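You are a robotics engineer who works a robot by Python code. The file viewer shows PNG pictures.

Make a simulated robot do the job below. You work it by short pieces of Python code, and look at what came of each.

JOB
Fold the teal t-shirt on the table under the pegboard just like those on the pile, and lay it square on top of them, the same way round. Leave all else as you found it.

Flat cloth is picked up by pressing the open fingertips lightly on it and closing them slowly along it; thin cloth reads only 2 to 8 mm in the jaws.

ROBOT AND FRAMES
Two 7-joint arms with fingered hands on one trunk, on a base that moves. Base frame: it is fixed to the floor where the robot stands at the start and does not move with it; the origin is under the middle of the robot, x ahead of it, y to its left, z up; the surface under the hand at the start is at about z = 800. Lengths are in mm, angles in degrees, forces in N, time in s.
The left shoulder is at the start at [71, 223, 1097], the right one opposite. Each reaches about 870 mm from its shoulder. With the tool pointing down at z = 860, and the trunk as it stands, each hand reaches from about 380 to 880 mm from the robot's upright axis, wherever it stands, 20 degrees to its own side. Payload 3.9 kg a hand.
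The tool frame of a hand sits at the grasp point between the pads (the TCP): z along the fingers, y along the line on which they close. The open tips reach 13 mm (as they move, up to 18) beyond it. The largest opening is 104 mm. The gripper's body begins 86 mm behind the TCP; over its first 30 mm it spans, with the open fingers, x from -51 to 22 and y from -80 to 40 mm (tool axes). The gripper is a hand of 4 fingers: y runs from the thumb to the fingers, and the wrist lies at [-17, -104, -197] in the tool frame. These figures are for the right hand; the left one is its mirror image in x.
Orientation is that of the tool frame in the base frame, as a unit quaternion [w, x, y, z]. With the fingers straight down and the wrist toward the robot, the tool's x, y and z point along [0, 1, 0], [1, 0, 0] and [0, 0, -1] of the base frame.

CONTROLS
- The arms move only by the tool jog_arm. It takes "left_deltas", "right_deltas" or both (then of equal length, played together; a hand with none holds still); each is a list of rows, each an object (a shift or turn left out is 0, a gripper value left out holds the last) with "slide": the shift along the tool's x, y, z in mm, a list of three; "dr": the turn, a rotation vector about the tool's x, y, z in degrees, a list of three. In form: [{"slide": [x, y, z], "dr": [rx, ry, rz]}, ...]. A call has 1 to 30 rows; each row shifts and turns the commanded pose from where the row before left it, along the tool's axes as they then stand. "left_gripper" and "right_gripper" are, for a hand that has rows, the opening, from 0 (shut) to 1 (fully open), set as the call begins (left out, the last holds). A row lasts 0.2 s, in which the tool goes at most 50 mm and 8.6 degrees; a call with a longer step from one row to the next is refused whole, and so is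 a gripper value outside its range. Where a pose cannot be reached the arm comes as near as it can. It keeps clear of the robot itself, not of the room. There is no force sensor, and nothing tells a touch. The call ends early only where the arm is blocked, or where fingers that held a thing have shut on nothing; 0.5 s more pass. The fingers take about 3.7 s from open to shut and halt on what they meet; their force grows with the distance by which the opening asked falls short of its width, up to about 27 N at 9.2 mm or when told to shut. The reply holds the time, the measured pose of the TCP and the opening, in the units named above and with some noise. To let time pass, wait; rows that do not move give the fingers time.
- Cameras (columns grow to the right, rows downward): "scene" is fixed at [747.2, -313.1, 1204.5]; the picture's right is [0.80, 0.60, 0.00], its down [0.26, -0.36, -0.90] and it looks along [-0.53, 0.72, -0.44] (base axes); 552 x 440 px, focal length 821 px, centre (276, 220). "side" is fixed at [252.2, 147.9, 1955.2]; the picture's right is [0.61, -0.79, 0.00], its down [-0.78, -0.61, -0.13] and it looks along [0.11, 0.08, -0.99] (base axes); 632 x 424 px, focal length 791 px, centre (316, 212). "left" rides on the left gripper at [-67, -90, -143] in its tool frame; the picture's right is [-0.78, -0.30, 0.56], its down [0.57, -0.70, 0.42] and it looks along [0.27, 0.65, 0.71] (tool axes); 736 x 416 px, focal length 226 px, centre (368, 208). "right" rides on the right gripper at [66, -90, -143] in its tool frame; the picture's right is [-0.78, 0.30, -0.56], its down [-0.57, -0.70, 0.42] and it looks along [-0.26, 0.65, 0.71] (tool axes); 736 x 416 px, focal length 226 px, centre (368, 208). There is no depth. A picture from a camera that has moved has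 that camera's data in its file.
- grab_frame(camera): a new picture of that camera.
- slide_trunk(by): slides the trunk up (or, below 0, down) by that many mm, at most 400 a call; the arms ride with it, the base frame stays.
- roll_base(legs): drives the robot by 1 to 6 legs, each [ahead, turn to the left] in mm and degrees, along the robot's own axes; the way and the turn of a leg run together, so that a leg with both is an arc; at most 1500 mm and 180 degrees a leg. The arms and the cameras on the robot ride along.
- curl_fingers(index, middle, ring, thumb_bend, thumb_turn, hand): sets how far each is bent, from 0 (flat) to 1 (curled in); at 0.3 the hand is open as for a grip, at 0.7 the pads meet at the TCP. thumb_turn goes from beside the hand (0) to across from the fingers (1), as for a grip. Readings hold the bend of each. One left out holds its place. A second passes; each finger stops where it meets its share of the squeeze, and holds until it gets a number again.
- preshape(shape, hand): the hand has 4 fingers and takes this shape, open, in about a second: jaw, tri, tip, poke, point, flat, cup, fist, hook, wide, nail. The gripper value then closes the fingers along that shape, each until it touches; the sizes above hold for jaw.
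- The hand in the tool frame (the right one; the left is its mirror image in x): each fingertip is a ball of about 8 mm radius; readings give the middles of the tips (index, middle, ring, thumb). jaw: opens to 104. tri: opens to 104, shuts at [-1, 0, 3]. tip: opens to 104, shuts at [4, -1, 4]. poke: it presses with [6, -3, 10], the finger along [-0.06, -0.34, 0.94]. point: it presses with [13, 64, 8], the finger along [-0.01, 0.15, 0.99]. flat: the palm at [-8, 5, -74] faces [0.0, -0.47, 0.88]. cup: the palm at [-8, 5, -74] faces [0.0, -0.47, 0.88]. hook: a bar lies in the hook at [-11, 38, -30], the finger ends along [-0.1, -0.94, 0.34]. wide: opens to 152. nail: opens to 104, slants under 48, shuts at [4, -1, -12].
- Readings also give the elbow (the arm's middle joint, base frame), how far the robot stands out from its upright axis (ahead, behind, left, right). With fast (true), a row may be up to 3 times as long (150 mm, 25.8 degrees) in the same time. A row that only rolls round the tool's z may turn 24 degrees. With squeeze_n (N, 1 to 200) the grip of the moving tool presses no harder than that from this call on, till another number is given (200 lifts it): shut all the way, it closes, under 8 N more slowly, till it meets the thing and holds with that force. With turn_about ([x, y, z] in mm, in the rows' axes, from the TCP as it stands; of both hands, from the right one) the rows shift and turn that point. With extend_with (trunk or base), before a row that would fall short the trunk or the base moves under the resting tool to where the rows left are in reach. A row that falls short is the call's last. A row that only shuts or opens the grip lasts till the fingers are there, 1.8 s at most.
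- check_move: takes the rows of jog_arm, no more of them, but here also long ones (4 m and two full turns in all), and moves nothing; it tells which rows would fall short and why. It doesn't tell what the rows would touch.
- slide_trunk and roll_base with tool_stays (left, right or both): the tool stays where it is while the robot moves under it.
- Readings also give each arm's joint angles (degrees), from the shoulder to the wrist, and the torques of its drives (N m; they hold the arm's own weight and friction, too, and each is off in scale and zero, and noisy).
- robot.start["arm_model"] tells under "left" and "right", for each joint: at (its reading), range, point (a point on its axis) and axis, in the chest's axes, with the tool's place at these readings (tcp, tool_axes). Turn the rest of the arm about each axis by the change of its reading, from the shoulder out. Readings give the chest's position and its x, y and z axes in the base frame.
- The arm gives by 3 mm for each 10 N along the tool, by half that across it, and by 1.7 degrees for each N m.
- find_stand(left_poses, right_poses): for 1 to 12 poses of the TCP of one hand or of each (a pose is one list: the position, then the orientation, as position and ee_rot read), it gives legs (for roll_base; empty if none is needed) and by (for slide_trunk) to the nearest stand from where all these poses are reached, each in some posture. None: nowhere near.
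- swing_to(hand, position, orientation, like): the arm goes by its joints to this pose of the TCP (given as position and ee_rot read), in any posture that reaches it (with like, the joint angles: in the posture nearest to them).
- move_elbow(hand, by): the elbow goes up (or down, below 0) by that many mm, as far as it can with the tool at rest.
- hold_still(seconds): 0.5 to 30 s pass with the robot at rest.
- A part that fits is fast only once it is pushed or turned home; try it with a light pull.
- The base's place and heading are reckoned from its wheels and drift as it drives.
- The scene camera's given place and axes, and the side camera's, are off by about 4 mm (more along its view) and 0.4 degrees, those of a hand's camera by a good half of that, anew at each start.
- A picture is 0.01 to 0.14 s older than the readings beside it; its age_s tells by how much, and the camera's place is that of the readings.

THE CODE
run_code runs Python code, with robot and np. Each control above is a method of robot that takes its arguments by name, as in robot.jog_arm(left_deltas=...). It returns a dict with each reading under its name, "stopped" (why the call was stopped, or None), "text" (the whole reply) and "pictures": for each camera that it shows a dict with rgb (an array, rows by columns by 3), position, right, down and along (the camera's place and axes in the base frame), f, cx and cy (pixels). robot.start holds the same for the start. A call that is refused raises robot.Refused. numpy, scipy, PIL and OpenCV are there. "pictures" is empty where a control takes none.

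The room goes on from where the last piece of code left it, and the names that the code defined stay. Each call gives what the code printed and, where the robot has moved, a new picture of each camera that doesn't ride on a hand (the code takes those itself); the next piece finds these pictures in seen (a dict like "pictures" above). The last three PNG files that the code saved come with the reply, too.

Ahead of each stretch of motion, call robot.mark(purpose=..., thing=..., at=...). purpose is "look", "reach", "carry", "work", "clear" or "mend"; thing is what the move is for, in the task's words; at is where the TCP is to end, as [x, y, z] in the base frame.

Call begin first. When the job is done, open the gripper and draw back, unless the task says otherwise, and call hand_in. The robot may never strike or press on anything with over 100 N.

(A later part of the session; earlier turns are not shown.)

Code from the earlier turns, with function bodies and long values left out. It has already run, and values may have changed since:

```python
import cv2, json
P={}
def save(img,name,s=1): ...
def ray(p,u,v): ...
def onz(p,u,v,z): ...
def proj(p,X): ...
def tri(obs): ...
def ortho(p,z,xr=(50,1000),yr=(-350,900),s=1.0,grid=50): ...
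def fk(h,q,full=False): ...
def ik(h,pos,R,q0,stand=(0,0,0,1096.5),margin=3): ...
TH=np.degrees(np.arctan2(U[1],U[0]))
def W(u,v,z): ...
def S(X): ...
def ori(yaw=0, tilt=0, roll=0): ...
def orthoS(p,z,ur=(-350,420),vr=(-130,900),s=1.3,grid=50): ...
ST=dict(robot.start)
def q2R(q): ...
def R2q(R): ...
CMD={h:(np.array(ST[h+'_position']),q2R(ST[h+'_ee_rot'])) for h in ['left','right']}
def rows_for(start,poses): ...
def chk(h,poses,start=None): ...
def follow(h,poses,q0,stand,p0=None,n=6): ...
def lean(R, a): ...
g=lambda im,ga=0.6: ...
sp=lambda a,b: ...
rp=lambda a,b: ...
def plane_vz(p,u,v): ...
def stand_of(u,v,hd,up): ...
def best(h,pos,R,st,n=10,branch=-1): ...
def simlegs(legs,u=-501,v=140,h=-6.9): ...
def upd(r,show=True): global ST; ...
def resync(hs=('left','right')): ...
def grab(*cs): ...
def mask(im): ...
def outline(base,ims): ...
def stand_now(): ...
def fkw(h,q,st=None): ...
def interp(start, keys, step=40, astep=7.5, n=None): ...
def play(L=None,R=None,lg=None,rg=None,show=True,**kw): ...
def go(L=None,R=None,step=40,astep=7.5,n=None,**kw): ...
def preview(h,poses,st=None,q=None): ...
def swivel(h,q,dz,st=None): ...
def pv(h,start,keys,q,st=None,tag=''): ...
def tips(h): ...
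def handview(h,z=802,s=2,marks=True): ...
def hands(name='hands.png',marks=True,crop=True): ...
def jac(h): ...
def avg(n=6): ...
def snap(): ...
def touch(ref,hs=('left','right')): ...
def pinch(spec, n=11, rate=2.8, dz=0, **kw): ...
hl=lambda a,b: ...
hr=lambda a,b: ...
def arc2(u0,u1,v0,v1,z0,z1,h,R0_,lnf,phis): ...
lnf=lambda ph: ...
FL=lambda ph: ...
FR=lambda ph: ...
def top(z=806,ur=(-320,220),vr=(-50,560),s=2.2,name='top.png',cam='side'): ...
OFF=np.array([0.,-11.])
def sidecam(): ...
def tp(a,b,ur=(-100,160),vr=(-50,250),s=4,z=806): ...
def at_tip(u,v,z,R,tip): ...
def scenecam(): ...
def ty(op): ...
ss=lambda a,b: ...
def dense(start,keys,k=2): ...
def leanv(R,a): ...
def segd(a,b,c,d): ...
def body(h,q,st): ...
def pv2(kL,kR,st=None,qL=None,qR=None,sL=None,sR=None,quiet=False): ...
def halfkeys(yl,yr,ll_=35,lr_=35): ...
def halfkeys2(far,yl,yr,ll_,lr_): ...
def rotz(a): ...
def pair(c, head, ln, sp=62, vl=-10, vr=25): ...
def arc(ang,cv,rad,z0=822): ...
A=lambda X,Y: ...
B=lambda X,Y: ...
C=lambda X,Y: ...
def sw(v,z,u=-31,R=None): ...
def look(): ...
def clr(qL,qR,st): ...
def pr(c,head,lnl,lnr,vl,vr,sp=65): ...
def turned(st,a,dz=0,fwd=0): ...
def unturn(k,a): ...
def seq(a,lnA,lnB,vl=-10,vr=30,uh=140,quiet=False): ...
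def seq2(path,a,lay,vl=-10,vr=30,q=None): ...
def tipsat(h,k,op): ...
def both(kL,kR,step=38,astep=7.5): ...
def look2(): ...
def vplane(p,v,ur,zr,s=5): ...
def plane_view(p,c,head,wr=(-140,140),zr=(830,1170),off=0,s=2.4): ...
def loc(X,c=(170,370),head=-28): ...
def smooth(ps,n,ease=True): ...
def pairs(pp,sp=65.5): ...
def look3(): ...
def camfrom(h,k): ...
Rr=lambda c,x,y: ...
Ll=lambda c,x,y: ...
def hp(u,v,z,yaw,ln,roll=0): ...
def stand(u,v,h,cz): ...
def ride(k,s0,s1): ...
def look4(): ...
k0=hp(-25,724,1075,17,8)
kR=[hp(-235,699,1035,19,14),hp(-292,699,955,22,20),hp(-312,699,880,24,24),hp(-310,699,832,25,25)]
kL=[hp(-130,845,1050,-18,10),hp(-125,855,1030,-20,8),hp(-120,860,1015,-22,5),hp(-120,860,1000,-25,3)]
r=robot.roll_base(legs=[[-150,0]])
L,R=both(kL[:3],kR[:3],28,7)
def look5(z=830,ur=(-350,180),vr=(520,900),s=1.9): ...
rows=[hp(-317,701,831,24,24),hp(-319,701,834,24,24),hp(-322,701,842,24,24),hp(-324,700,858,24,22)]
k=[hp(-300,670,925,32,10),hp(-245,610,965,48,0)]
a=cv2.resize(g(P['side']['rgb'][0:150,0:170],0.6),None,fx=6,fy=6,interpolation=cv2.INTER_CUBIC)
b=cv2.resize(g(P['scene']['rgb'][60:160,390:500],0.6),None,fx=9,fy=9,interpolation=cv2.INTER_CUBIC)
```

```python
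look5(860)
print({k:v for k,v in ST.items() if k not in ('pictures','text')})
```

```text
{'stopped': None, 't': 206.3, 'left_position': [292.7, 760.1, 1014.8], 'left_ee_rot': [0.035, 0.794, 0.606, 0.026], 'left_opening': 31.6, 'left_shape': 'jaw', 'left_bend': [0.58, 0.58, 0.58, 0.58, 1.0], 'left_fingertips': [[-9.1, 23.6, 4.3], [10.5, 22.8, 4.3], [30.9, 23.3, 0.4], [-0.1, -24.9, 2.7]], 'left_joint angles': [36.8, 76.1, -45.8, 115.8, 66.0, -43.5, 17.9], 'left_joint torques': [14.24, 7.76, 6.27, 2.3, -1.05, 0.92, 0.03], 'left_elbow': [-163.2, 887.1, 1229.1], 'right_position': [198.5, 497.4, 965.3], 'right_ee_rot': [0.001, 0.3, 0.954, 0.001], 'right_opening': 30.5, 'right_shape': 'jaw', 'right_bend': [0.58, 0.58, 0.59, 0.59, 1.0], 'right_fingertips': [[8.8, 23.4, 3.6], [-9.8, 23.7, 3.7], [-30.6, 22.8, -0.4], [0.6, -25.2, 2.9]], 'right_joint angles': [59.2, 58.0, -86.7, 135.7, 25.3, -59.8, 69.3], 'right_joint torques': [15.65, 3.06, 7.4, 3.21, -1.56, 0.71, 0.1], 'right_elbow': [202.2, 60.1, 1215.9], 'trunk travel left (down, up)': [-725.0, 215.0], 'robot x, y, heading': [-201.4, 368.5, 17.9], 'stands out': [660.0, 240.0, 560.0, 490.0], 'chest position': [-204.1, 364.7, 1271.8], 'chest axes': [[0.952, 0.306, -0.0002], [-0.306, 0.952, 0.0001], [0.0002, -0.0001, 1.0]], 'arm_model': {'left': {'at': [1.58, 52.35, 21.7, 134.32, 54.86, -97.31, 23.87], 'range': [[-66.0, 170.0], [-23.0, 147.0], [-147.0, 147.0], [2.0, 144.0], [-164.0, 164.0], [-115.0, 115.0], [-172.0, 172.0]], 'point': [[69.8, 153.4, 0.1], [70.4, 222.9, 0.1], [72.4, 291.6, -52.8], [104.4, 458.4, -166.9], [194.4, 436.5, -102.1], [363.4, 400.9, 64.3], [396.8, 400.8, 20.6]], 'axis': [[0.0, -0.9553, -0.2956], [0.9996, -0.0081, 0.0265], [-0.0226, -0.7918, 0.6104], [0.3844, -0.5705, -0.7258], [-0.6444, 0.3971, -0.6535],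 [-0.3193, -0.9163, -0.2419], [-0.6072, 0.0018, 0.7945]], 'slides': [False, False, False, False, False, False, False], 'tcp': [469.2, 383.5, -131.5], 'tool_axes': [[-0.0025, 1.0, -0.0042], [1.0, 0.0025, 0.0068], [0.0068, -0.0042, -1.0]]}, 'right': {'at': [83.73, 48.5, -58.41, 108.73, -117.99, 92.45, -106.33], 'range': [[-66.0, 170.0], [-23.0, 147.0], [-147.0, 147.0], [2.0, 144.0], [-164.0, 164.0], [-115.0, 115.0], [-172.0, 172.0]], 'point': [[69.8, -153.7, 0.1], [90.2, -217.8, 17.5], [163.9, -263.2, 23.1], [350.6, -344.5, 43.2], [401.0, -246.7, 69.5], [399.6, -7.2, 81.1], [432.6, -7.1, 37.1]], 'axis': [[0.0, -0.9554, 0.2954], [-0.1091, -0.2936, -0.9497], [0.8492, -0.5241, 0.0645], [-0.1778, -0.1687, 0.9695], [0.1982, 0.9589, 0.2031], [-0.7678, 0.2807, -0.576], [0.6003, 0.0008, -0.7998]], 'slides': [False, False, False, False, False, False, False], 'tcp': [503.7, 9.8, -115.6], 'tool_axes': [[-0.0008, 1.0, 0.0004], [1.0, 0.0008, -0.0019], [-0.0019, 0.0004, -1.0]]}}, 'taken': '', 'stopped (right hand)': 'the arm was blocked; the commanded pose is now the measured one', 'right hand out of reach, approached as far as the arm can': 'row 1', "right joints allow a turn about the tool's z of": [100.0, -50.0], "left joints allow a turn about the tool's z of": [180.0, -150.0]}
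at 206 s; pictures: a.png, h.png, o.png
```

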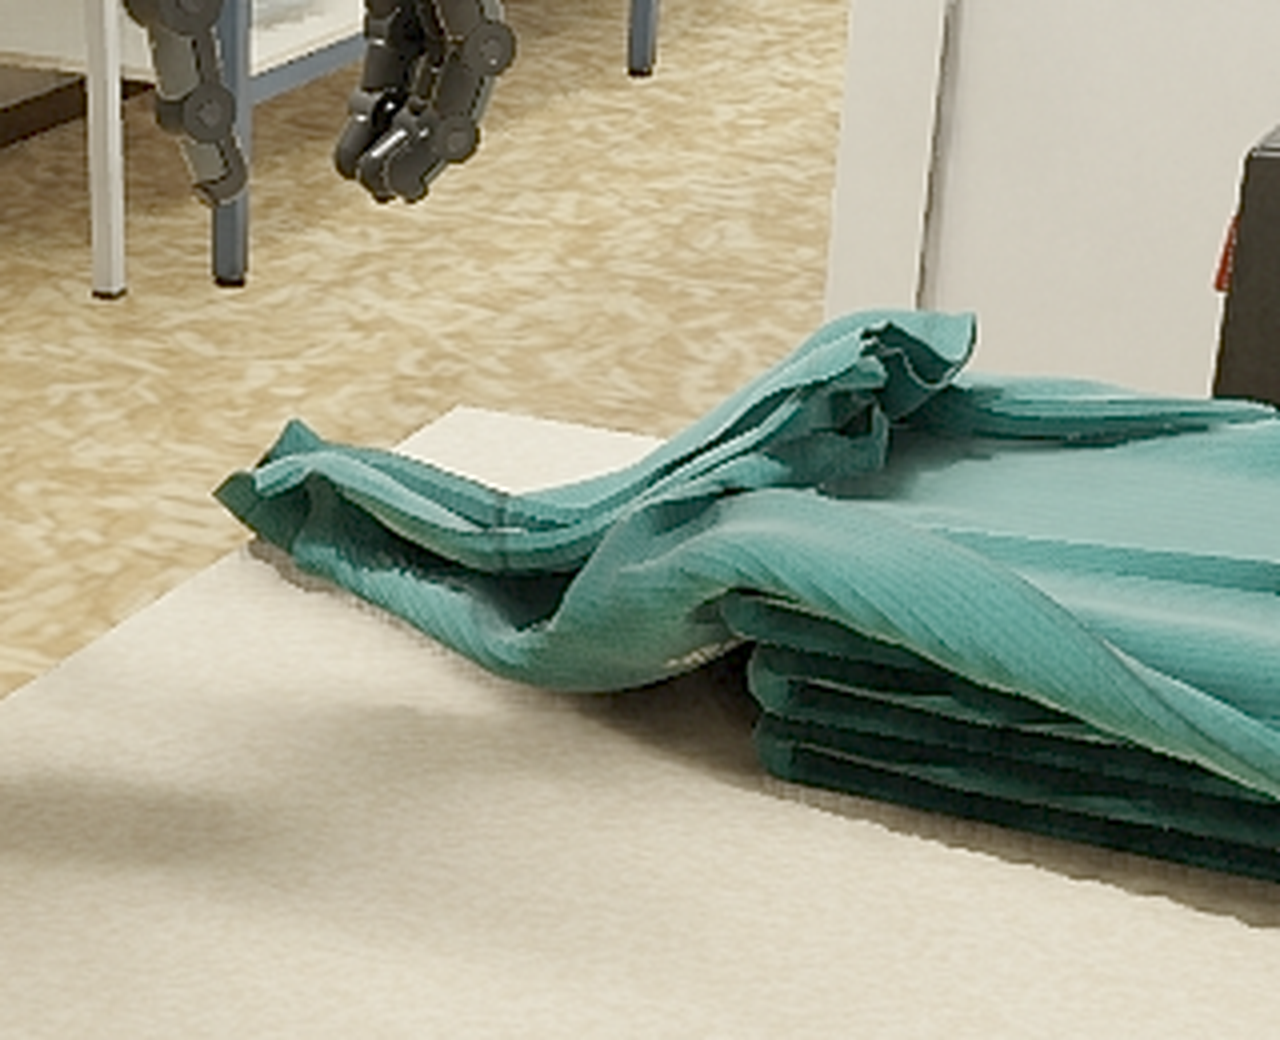

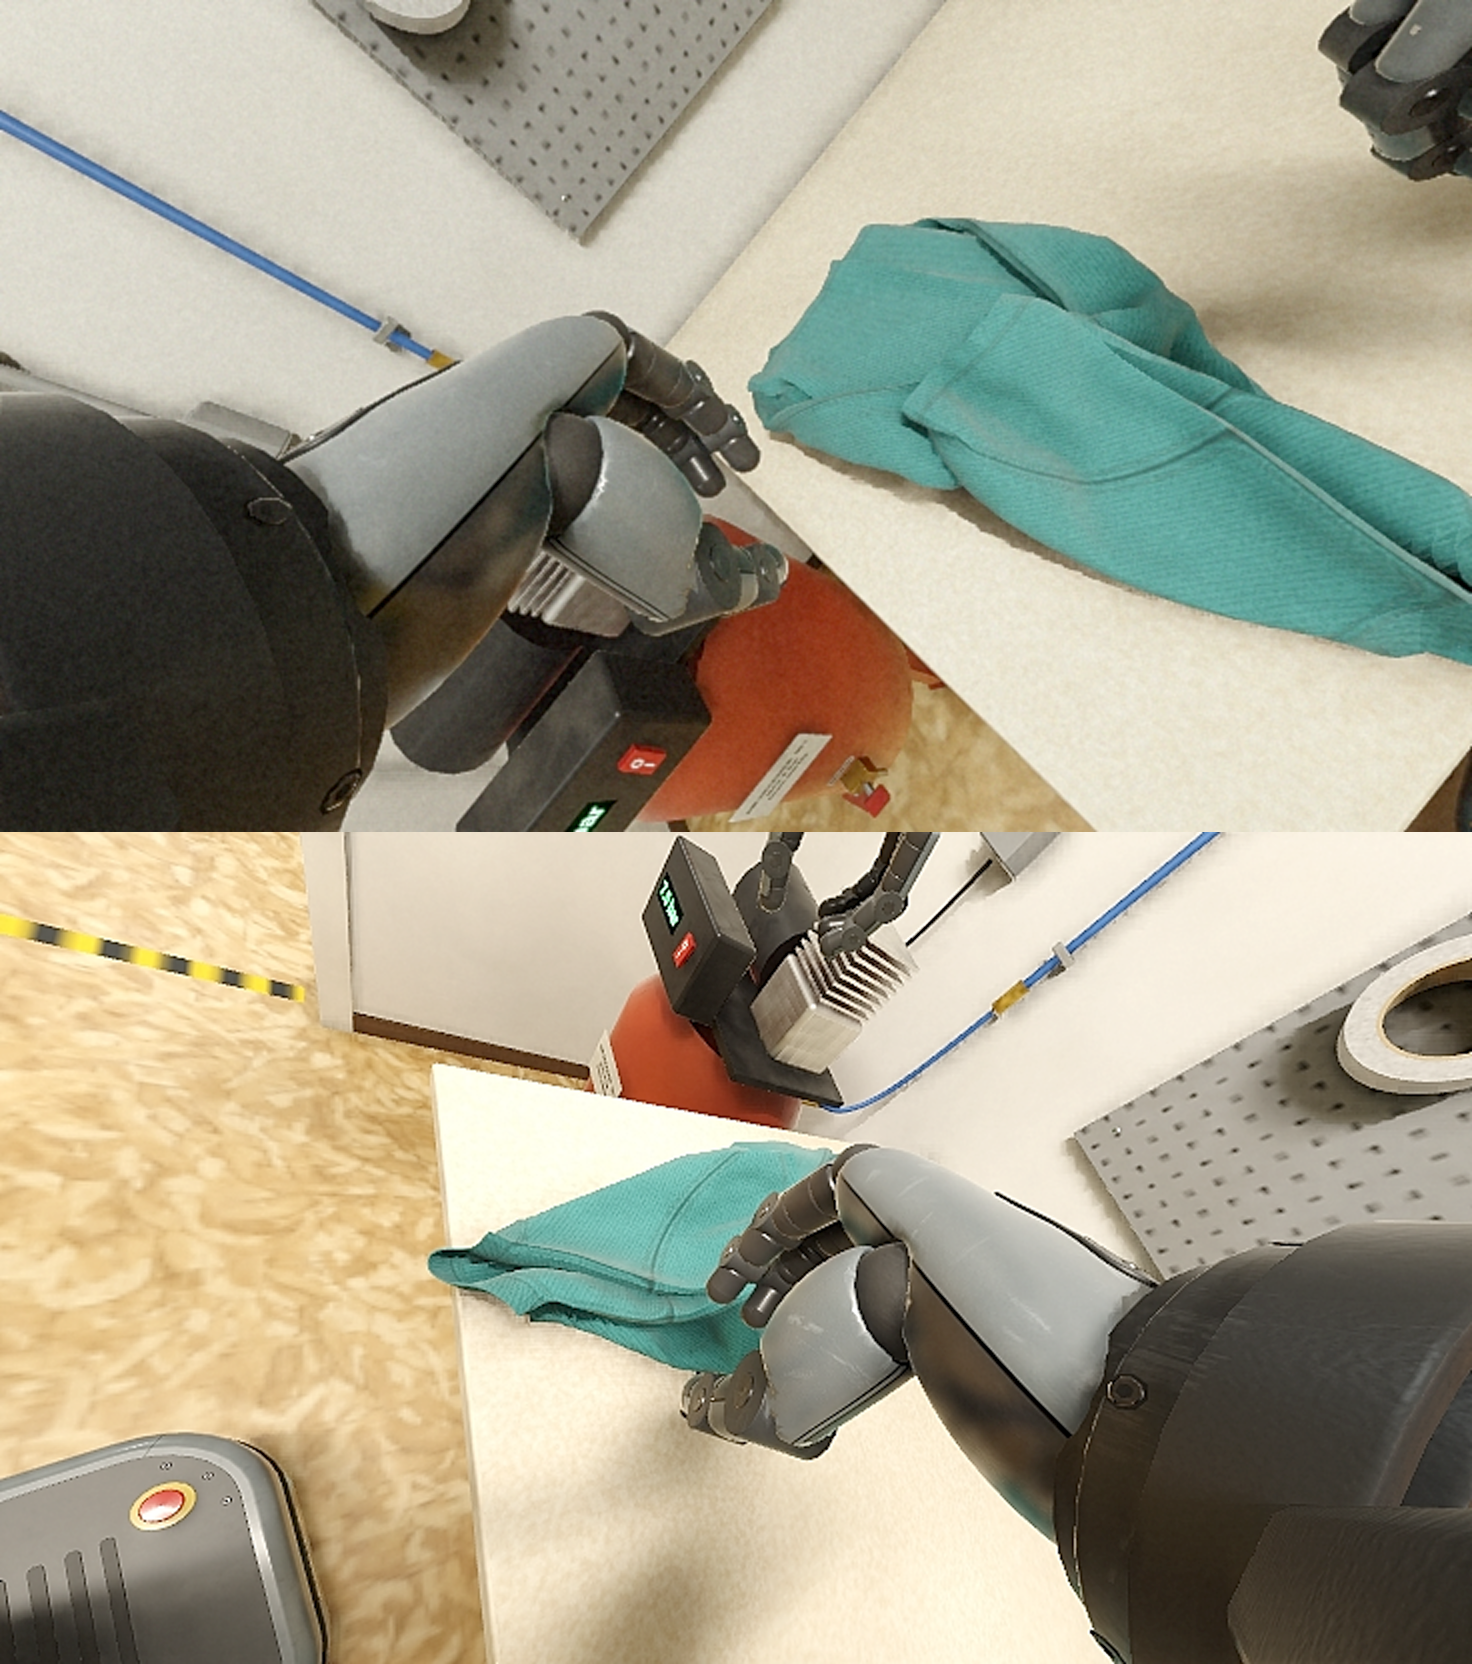

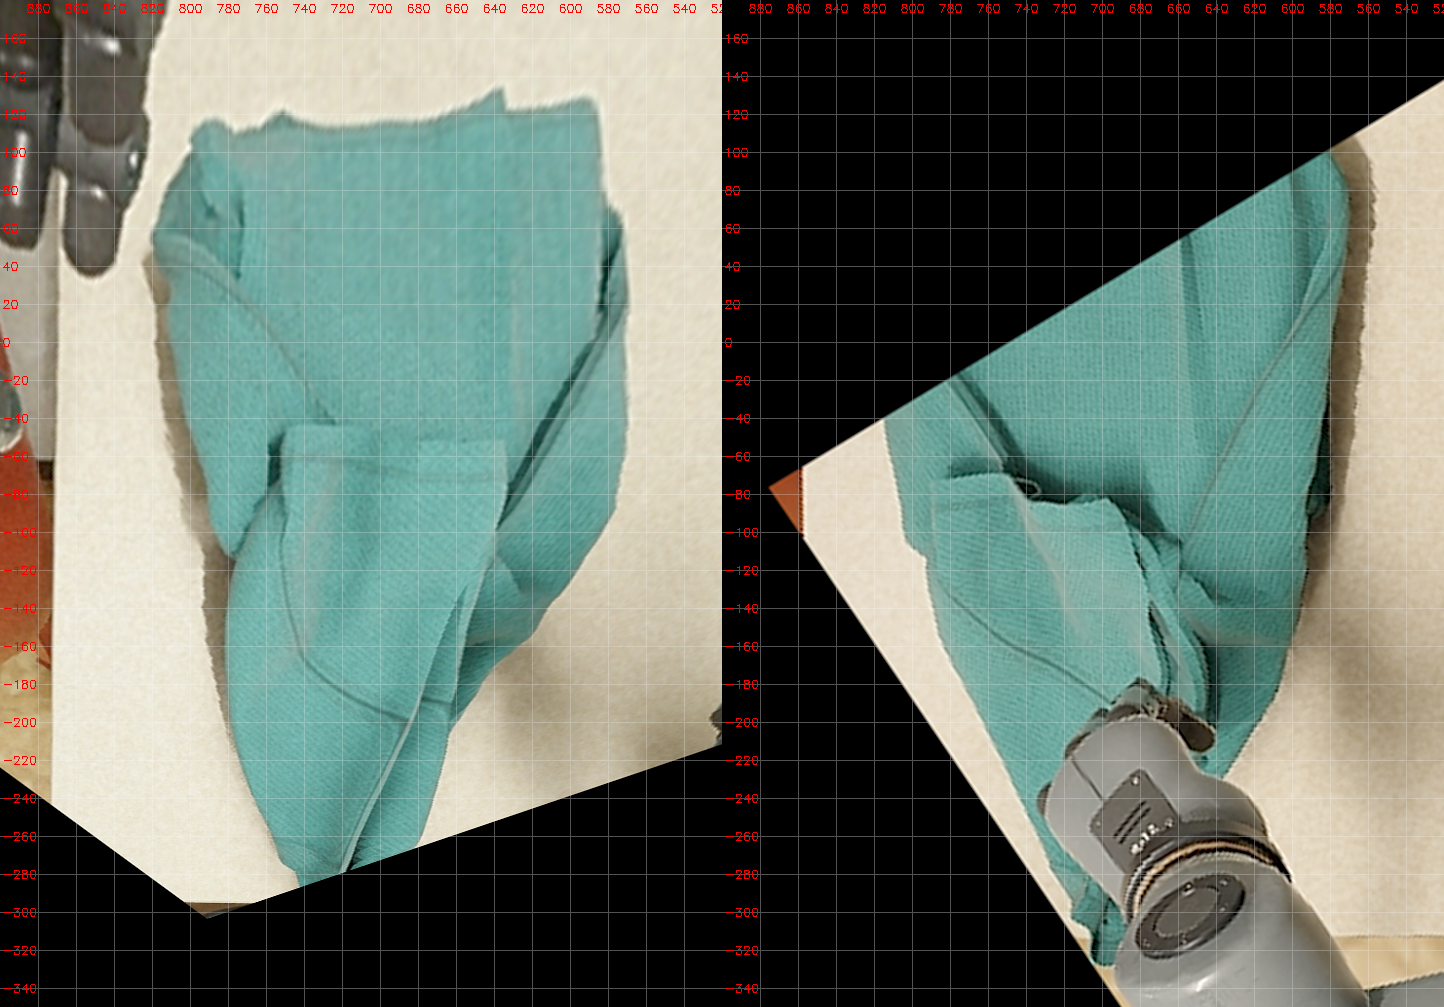

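```python
def avg(cam,n=6):
    ims=[]
    for i in range(n):
        grab(cam);ims.append(P[cam]['rgb'].astype(float))
    return np.mean(ims,0)
def zoom(im,x0,y0,x1,y1,s,ga=0.7,grid=10):
    c=cv2.resize(g(im[y0:y1,x0:x1],ga),None,fx=s,fy=s,interpolation=cv2.INTER_CUBIC)
    for x in range((x0//grid+1)*grid,x1,grid):
        X=int((x-x0+0.5)*s);cv2.line(c,(X,0),(X,8),(255,0,0),1);cv2.putText(c,str(x),(X-12,20),0,0.4,(255,0,0),1)
    for y in range((y0//grid+1)*grid,y1,grid):
        Y=int((y-y0+0.5)*s);cv2.line(c,(0,Y),(8,Y),(255,0,0),1);cv2.putText(c,str(y),(10,Y+4),0,0.4,(255,0,0),1)
    return c
A={c:avg(c) for c in ('scene','side','left')}
save(zoom(A['scene'],370,65,500,160,10),'a.png')
print(proj(sidecam(),W(-85,700,885)),proj(P['left'],W(-85,700,885)))
x,y=proj(sidecam(),W(-110,700,870)).astype(int)
save(zoom(A['side'],max(x-60,0),max(y-50,0),x+60,y+60,10),'b.png')
save(zoom(A['left'],440,110,660,260,6),'c.png')
```

```text
[92.77284689 59.25370008] [491.35575425 177.15512606]
at 206 s; pictures: a.png, b.png, c.png
```

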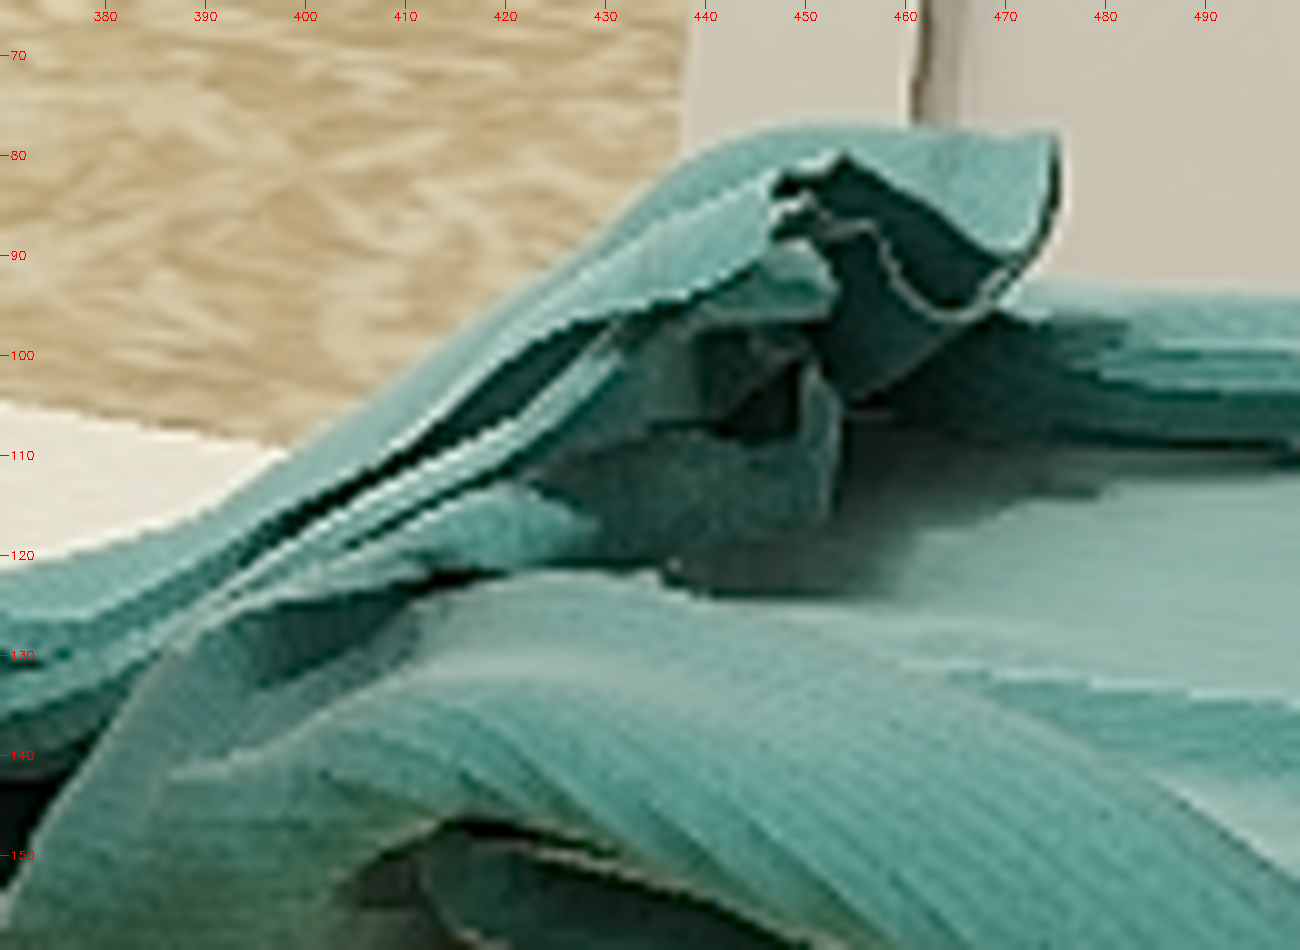

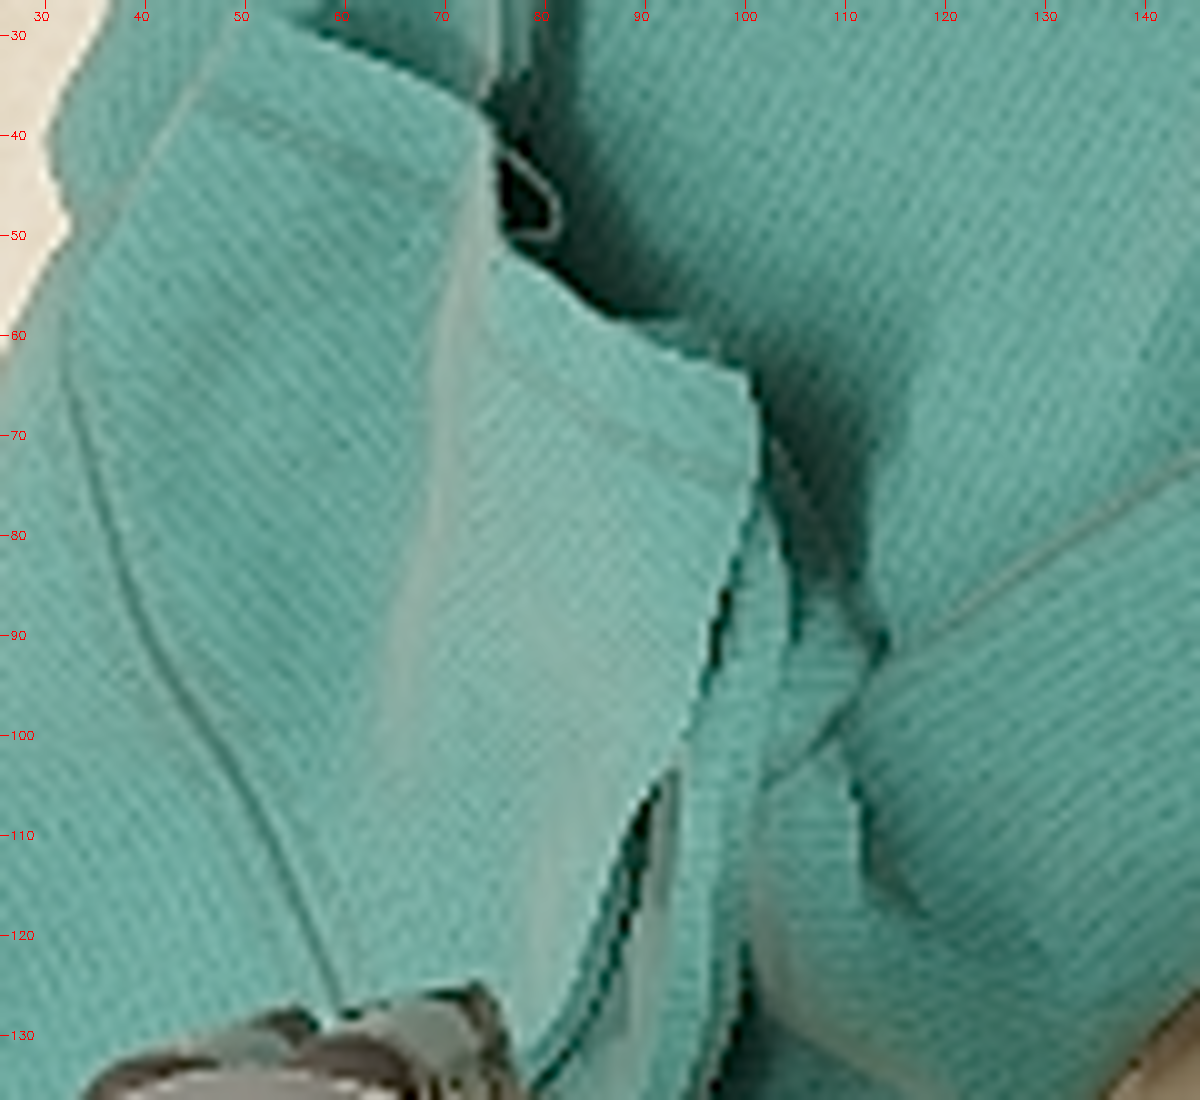

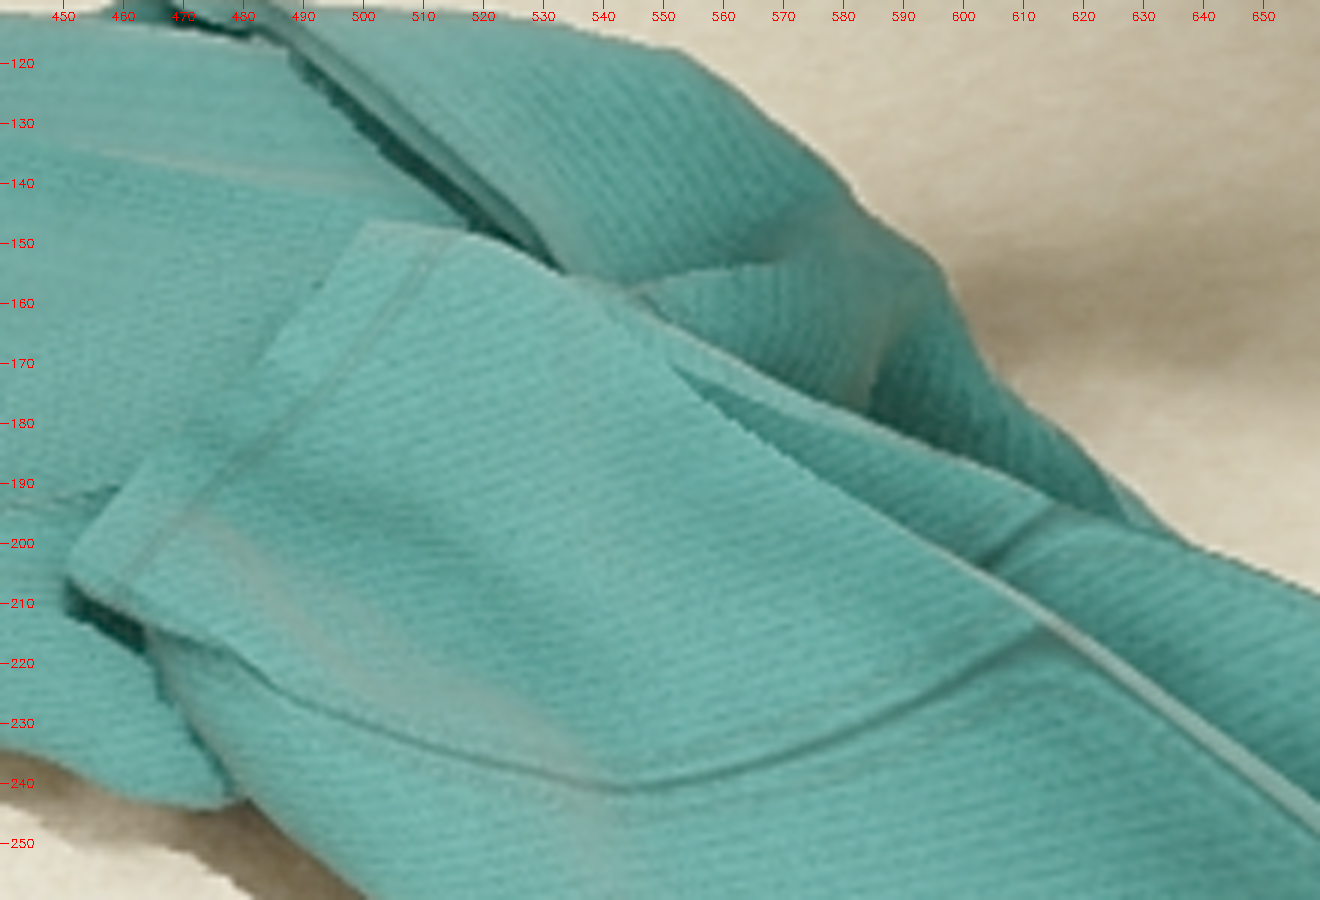

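```python
sc=scenecam();sd=sidecam();lc=P['left']
pts={'Ltop':[(sc,447,83),(sd,100,64),(lc,501,147)],
 'Llow':[(sc,475,78),(sd,50,27),(lc,451,206)],
 'Lridge':[(sc,454,80),(sd,77,51)],
 'Lvalley':[(sc,469,90),(sd,74,38)],
 'Rtop':[(sc,452,94),(sd,93,59)],
 'Rlow':[(sc,452,116),(sd,86,58)],
 'Lsh':[(sc,358,128),(lc,613,214)],'Rsh':[(sc,358,137),(lc,616,194)]}
for k,o in pts.items():
    X,e=tri(o);print(k,S(X).round(1),e)
    if len(o)==3:
        for i,j in((0,1),(0,2),(1,2)):
            X,e=tri([o[i],o[j]]);print('   ',i,j,S(X).round(1),e)
print(S(sc['position']),S(sd['position']),S(lc['position']),OFF)
```

```text
Ltop [-89.9 674.7 915.2] [array([ 1.5, -0.6]), array([0.2, 0.2]), array([1.5, 0.3])]
    0 1 [-90.6 674.8 914.6] [array([ 0.9, -0.2]), array([-0.1,  0.8])]
    0 2 [-89.8 674.3 915.1] [array([ 1.4, -0.4]), array([1.7, 0.1])]
    1 2 [-89.2 675.1 916. ] [array([ 0. , -0.5]), array([0.6, 0. ])]
Llow [-80.1 765.  902.6] [array([ 3. , -2.7]), array([2. , 1.8]), array([1.6, 2.2])]
    0 1 [-81.7 769.2 898.5] [array([ 2.5, -0.6]), array([-0.3,  2.3])]
    0 2 [-79.5 762.1 901.3] [array([ 2.7, -1.1]), array([3. , 0.8])]
    1 2 [-80.4 765.3 909.2] [array([0. , 0.1]), array([-0.2,  0. ])]
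Lridge [-92.4 713.5 908.5] [array([ 2.4, -0.6]), array([-0.2,  2.2])]
Lvalley [-77.3 734.3 892.5] [array([ 2.9, -0.7]), array([-0.3,  2.7])]
Rtop [-88.  694.2 896.2] [array([ 1.7, -0.4]), array([-0.2,  1.5])]
Rlow [-89.6 717.1 861.2] [array([ 3.8, -0.9]), array([-0.3,  3.4])]
Lsh [-199.4  672.   837.8] [array([3.5, 0.4]), array([6.6, 0.3])]
Rsh [-189.6  647.4  835.2] [array([2.5, 0.3]), array([ 4.5, -0. ])]
[ 206.77073797 -264.10084909 1204.5       ] [-232.86215746  245.43136155 1955.2       ] [-239.4493742   836.73914935 1149.7       ] [  0. -11.]
at 206 s; pictures: none, as the robot has not moved
```

```python
tipL=(0.7,23.2,4.3)
RL=lean(ori(-5),-20)
kL=[at_tip(-72,705,950,lean(ori(-8),-16),tipL),at_tip(-74,690,904,RL,tipL),at_tip(-90,690,904,RL,tipL),
    hp(-120,740,965,0,-10),hp(-170,850,935,10,0),hp(-170,850,935,10,0),hp(-228,975,850,25,0),hp(-228,975,850,25,0),hp(-228,800,985,-15,0),hp(-228,620,850,-45,0)]
kR=[hp(-215,540,985,30,0),hp(-190,500,985,22,0),hp(-190,500,985,22,0),
    hp(-170,530,985,20,-5),hp(-110,650,950,15,-12),hp(-95,690,895,15,-15),hp(-228,430,850,0,0),hp(-228,430,850,0,0),hp(-228,430,850,0,0),hp(-228,430,850,0,0)]
_=pv2(kL,kR)
st=stand_now();st2=(st[0],st[1],st[2],st[3]+60)
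print(st)
_=pv2(kL,kR,st2)
```

```text
[-93. 708. 960.] [-215.  540.  985.] err 0 0 marg (41, 6) (3, 4) clear 103 elL [-421.  945. 1175.] elR [-349.  127. 1174.] minv 127
[-94. 691. 916.] [-190.  500.  985.] err 0 0 marg (41, 6) (3, 4) clear 99 elL [-409.  921. 1159.] elR [-366.  106. 1188.] minv 106
[-110.  691.  916.] [-190.  500.  985.] err 0 0 marg (41, 6) (3, 4) clear 95 elL [-418.  931. 1157.] elR [-366.  106. 1188.] minv 106
[-120.  740.  965.] [-170.  530.  985.] err 0 0 marg (32, 4) (10, 4) clear 96 elL [-461.  979. 1172.] elR [-331.  145. 1175.] minv 125
[-170.  850.  935.] [-110.  650.  950.] err 0 0 marg (21, 4) (33, 6) clear 49 elL [-569. 1031. 1187.] elR [-275.  285. 1153.] minv 178
[-170.  850.  935.] [-95. 690. 895.] err 0 0 marg (21, 4) (39, 6) clear 50 elL [-569. 1031. 1187.] elR [-278.  340. 1141.] minv 311
[-228.  975.  850.] [-228.  430.  850.] err 0 0 marg (31, 4) (12, 4) clear 61 elL [-633. 1039. 1193.] elR [-413.   92. 1151.] minv 92
[-228.  975.  850.] [-228.  430.  850.] err 0 0 marg (31, 4) (12, 4) clear 343 elL [-633. 1039. 1193.] elR [-413.   92. 1151.] minv 92
[-228.  800.  985.] [-228.  430.  850.] err 0 0 marg (6, 4) (12, 4) clear 256 elL [-600. 1048. 1253.] elR [-413.   92. 1151.] minv 92
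[-228.  620.  850.] [-228.  430.  850.] err 0 0 marg (26, 4) (12, 4) clear 102 elL [-503.  974. 1120.] elR [-413.   92. 1151.] minv 92
(-204.1, 364.7, np.float64(17.81888891452278), 1271.8)
[-93. 708. 960.] [-215.  540.  985.] err 0 0 marg (47, 6) (9, 4) clear 103 elL [-427.  934. 1207.] elR [-328.  135. 1263.] minv 135
[-94. 691. 916.] [-190.  500.  985.] err 0 0 marg (47, 6) (9, 4) clear 99 elL [-415.  906. 1192.] elR [-343.  115. 1277.] minv 115
[-110.  691.  916.] [-190.  500.  985.] err 0 0 marg (46, 6) (9, 4) clear 95 elL [-424.  916. 1189.] elR [-343.  115. 1277.] minv 115
[-120.  740.  965.] [-170.  530.  985.] err 0 0 marg (38, 4) (15, 4) clear 96 elL [-468.  967. 1202.] elR [-313.  150. 1270.] minv 132
[-170.  850.  935.] [-110.  650.  950.] err 0 0 marg (29, 4) (45, 6) clear 49 elL [-572. 1017. 1210.] elR [-264.  289. 1236.] minv 182
[-170.  850.  935.] [-95. 690. 895.] err 0 0 marg (29, 4) (43, 2) clear 50 elL [-572. 1017. 1210.] elR [-272.  352. 1214.] minv 319
[-228.  975.  850.] [-228.  430.  850.] err 0 0 marg (41, 4) (23, 4) clear 61 elL [-631. 1021. 1206.] elR [-377.  113. 1215.] minv 113
[-228.  975.  850.] [-228.  430.  850.] err 0 0 marg (41, 4) (23, 4) clear 343 elL [-631. 1021. 1206.] elR [-377.  113. 1215.] minv 113
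[-228.  800.  985.] [-228.  430.  850.] err 0 0 marg (12, 4) (23, 4) clear 256 elL [-596. 1043. 1276.] elR [-377.  113. 1215.] minv 113
[-228.  620.  850.] [-228.  430.  850.] err 0 0 marg (36, 4) (23, 4) clear 102 elL [-504.  958. 1160.] elR [-377.  113. 1215.] minv 113
at 206 s; pictures: none, as the robot has not moved
```

```python
k1=at_tip(-68,712,958,lean(ori(-8),-15),tipL);k2=at_tip(-70,692,925,RL,tipL);k3=at_tip(-73,690,908,RL,tipL)
robot.mark(purpose='mend',thing='left sleeve of the teal t-shirt',at=[float(x) for x in k3[0]])
L=interp(CMD['left'],[k1,k2,k3],32,6)
R=interp(CMD['right'],[hp(-215,545,960,32,0),hp(-175,510,950,20,-5)],n=len(L))
play(L,R)
def lookc(x0=370,y0=45,x1=500,y1=150,s=10,z=880):
    grab('scene','left','right','side')
    im=zoom(P['scene']['rgb'],x0,y0,x1,y1,s)
    for h in('left','right'):
        for t in tips(h):
            a=(proj(scenecam(),t)-[x0-0.5,y0-0.5])*s;cv2.circle(im,(int(a[0]),int(a[1])),4,(255,255,0),1)
    save(im,'a.png')
    save(g(np.vstack([handview('left',marks=False),handview('right',marks=False)]),0.8),'h.png')
    for h in('left','right'):print(h,[S(t).round().tolist() for t in tips(h)])
lookc()
```

```text
t 208.2 stopped None
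left uvz [-93.3 690.6 920.3] open 31.6 q [55.0, 38.1, -63.8, 92.4, 54.5, -73.5, 47.7] elbow [-407.  921. 1161.]
right uvz [-175.2  510.5  949.7] open 30.5 q [54.5, 68.5, -81.9, 133.3, 30.3, -65.9, 82.8] elbow [-324.  130. 1232.]
left [[-73.0, 680.0, 908.0], [-73.0, 699.0, 908.0], [-69.0, 719.0, 911.0], [-118.0, 693.0, 926.0]]
right [[-157.0, 527.0, 944.0], [-150.0, 509.0, 944.0], [-143.0, 489.0, 948.0], [-199.0, 502.0, 949.0]]
at 208 s; pictures: scene, side, a.png, h.png
```

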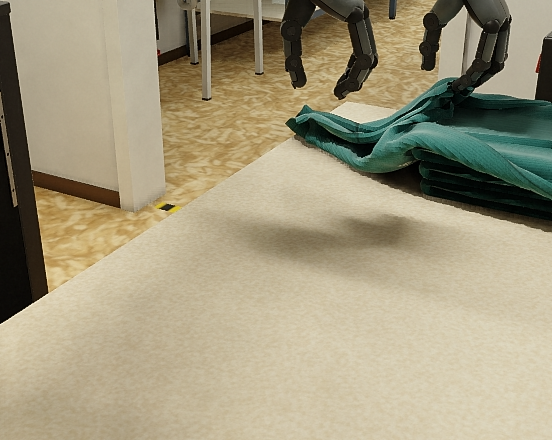

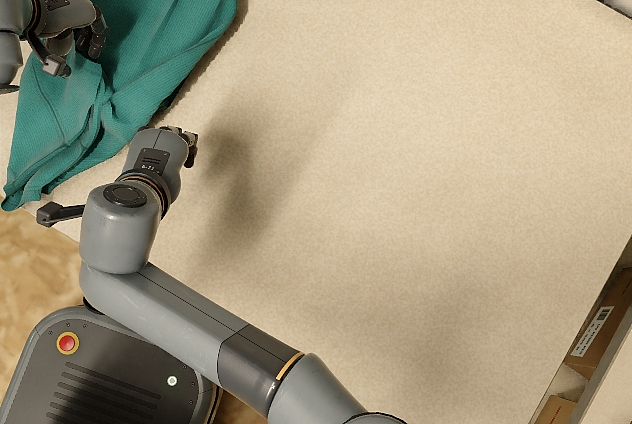

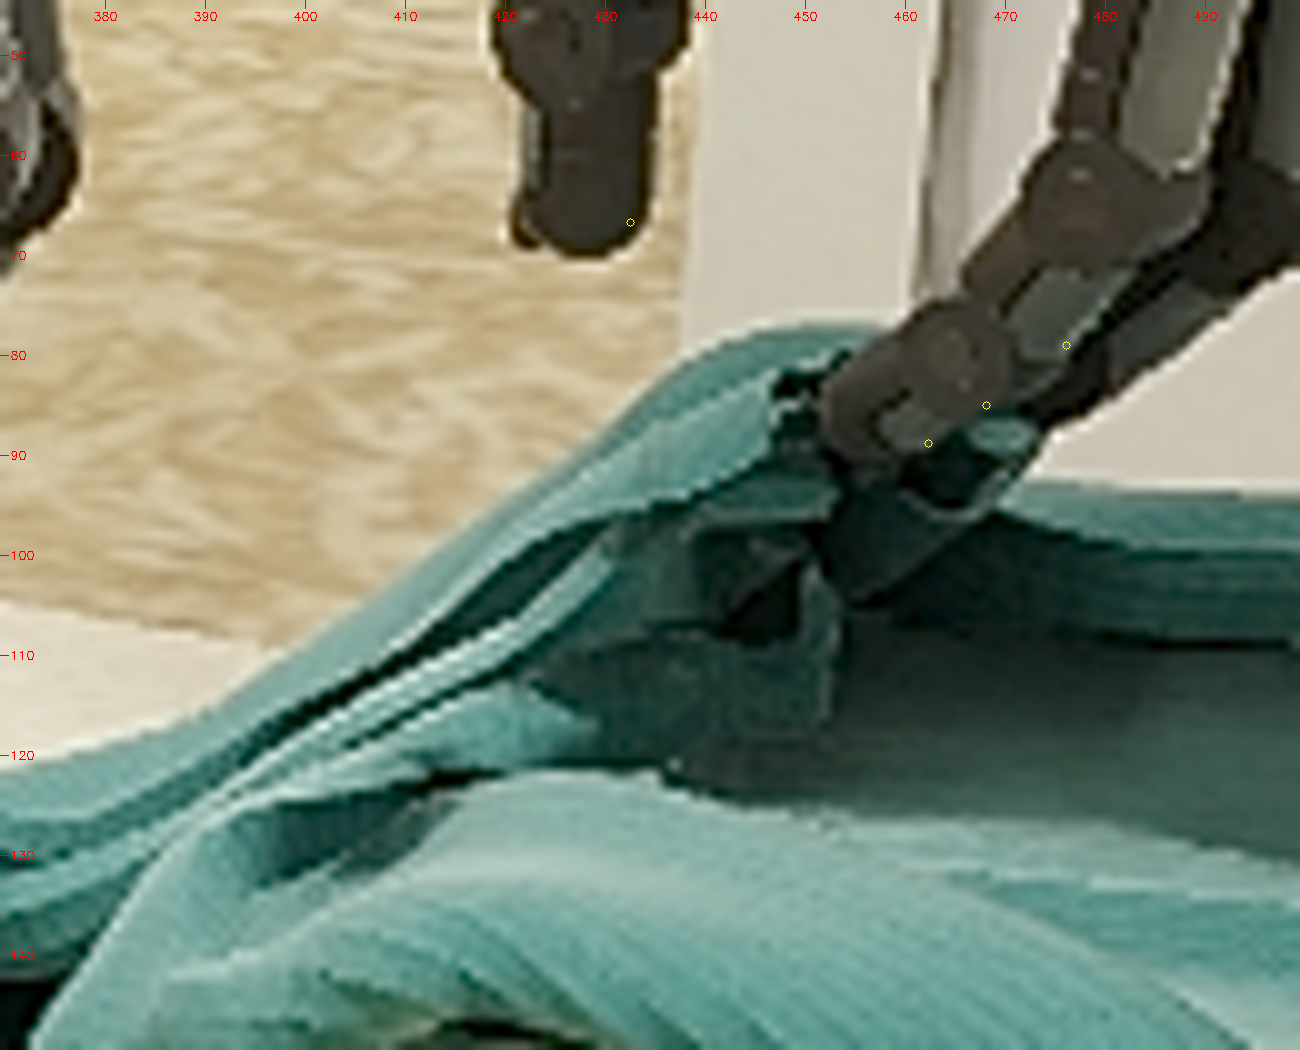

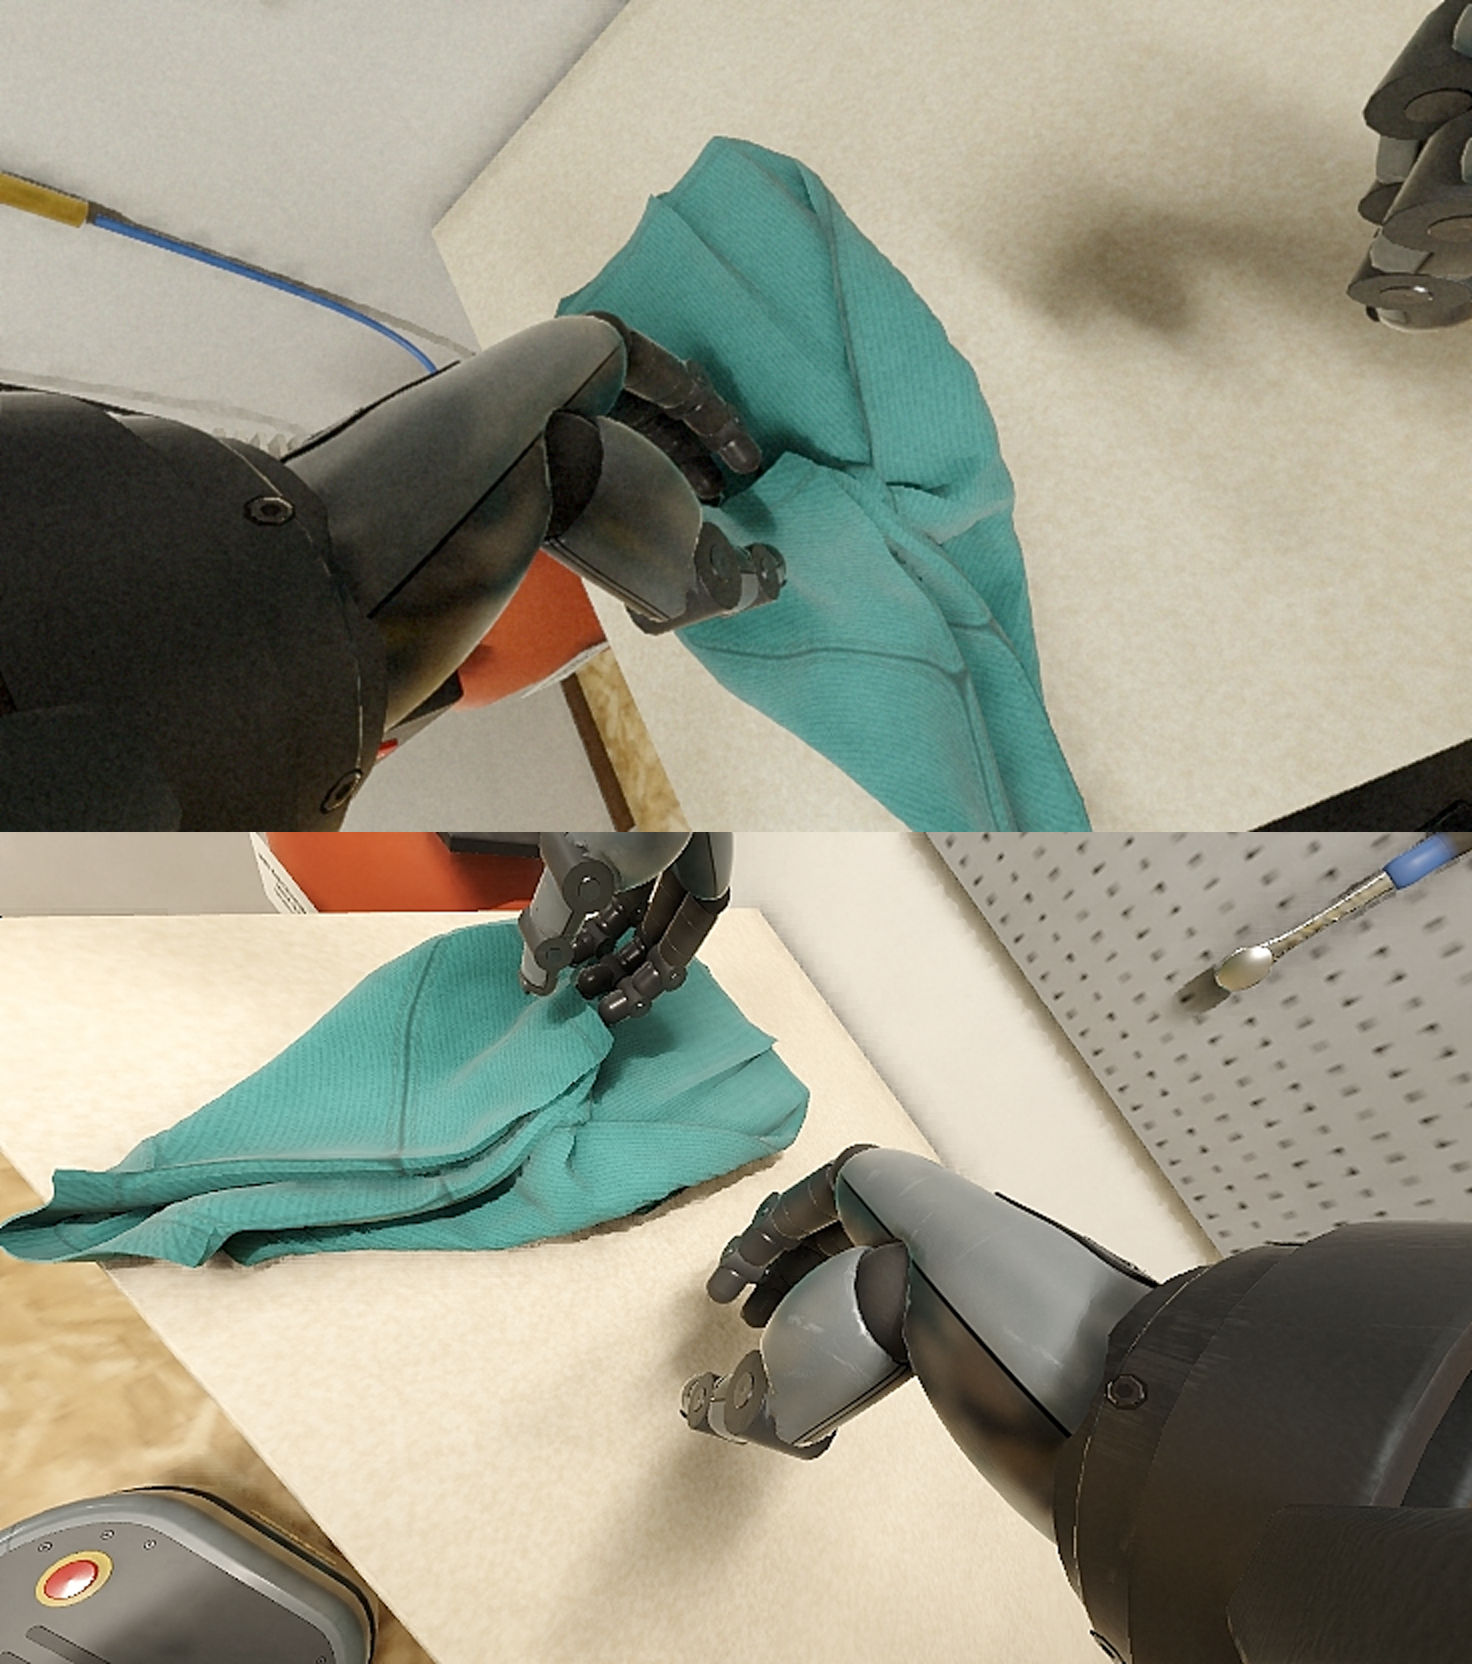

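```python
ks=[at_tip(-75,689,902,RL,tipL),at_tip(-81,689,900,RL,tipL),at_tip(-89,689,900,RL,tipL)]
robot.mark(purpose='mend',thing='left sleeve of the teal t-shirt',at=[float(x) for x in ks[-1][0]])
play(ks)
lookc()
```

```text
t 209.2 stopped None
left uvz [-109.5  689.9  912.1] open 31.6 q [52.8, 39.7, -64.1, 96.2, 52.7, -73.4, 49.6] elbow [-418.  929. 1155.]
right uvz [-175.4  510.5  949.6] open 30.5 q [54.5, 68.5, -81.9, 133.4, 30.2, -65.9, 82.8] elbow [-324.  130. 1232.]
left [[-90.0, 679.0, 900.0], [-89.0, 698.0, 900.0], [-85.0, 719.0, 903.0], [-134.0, 692.0, 918.0]]
right [[-157.0, 527.0, 944.0], [-150.0, 509.0, 944.0], [-144.0, 490.0, 948.0], [-199.0, 502.0, 949.0]]
at 209 s; pictures: scene, side, a.png, h.png
```

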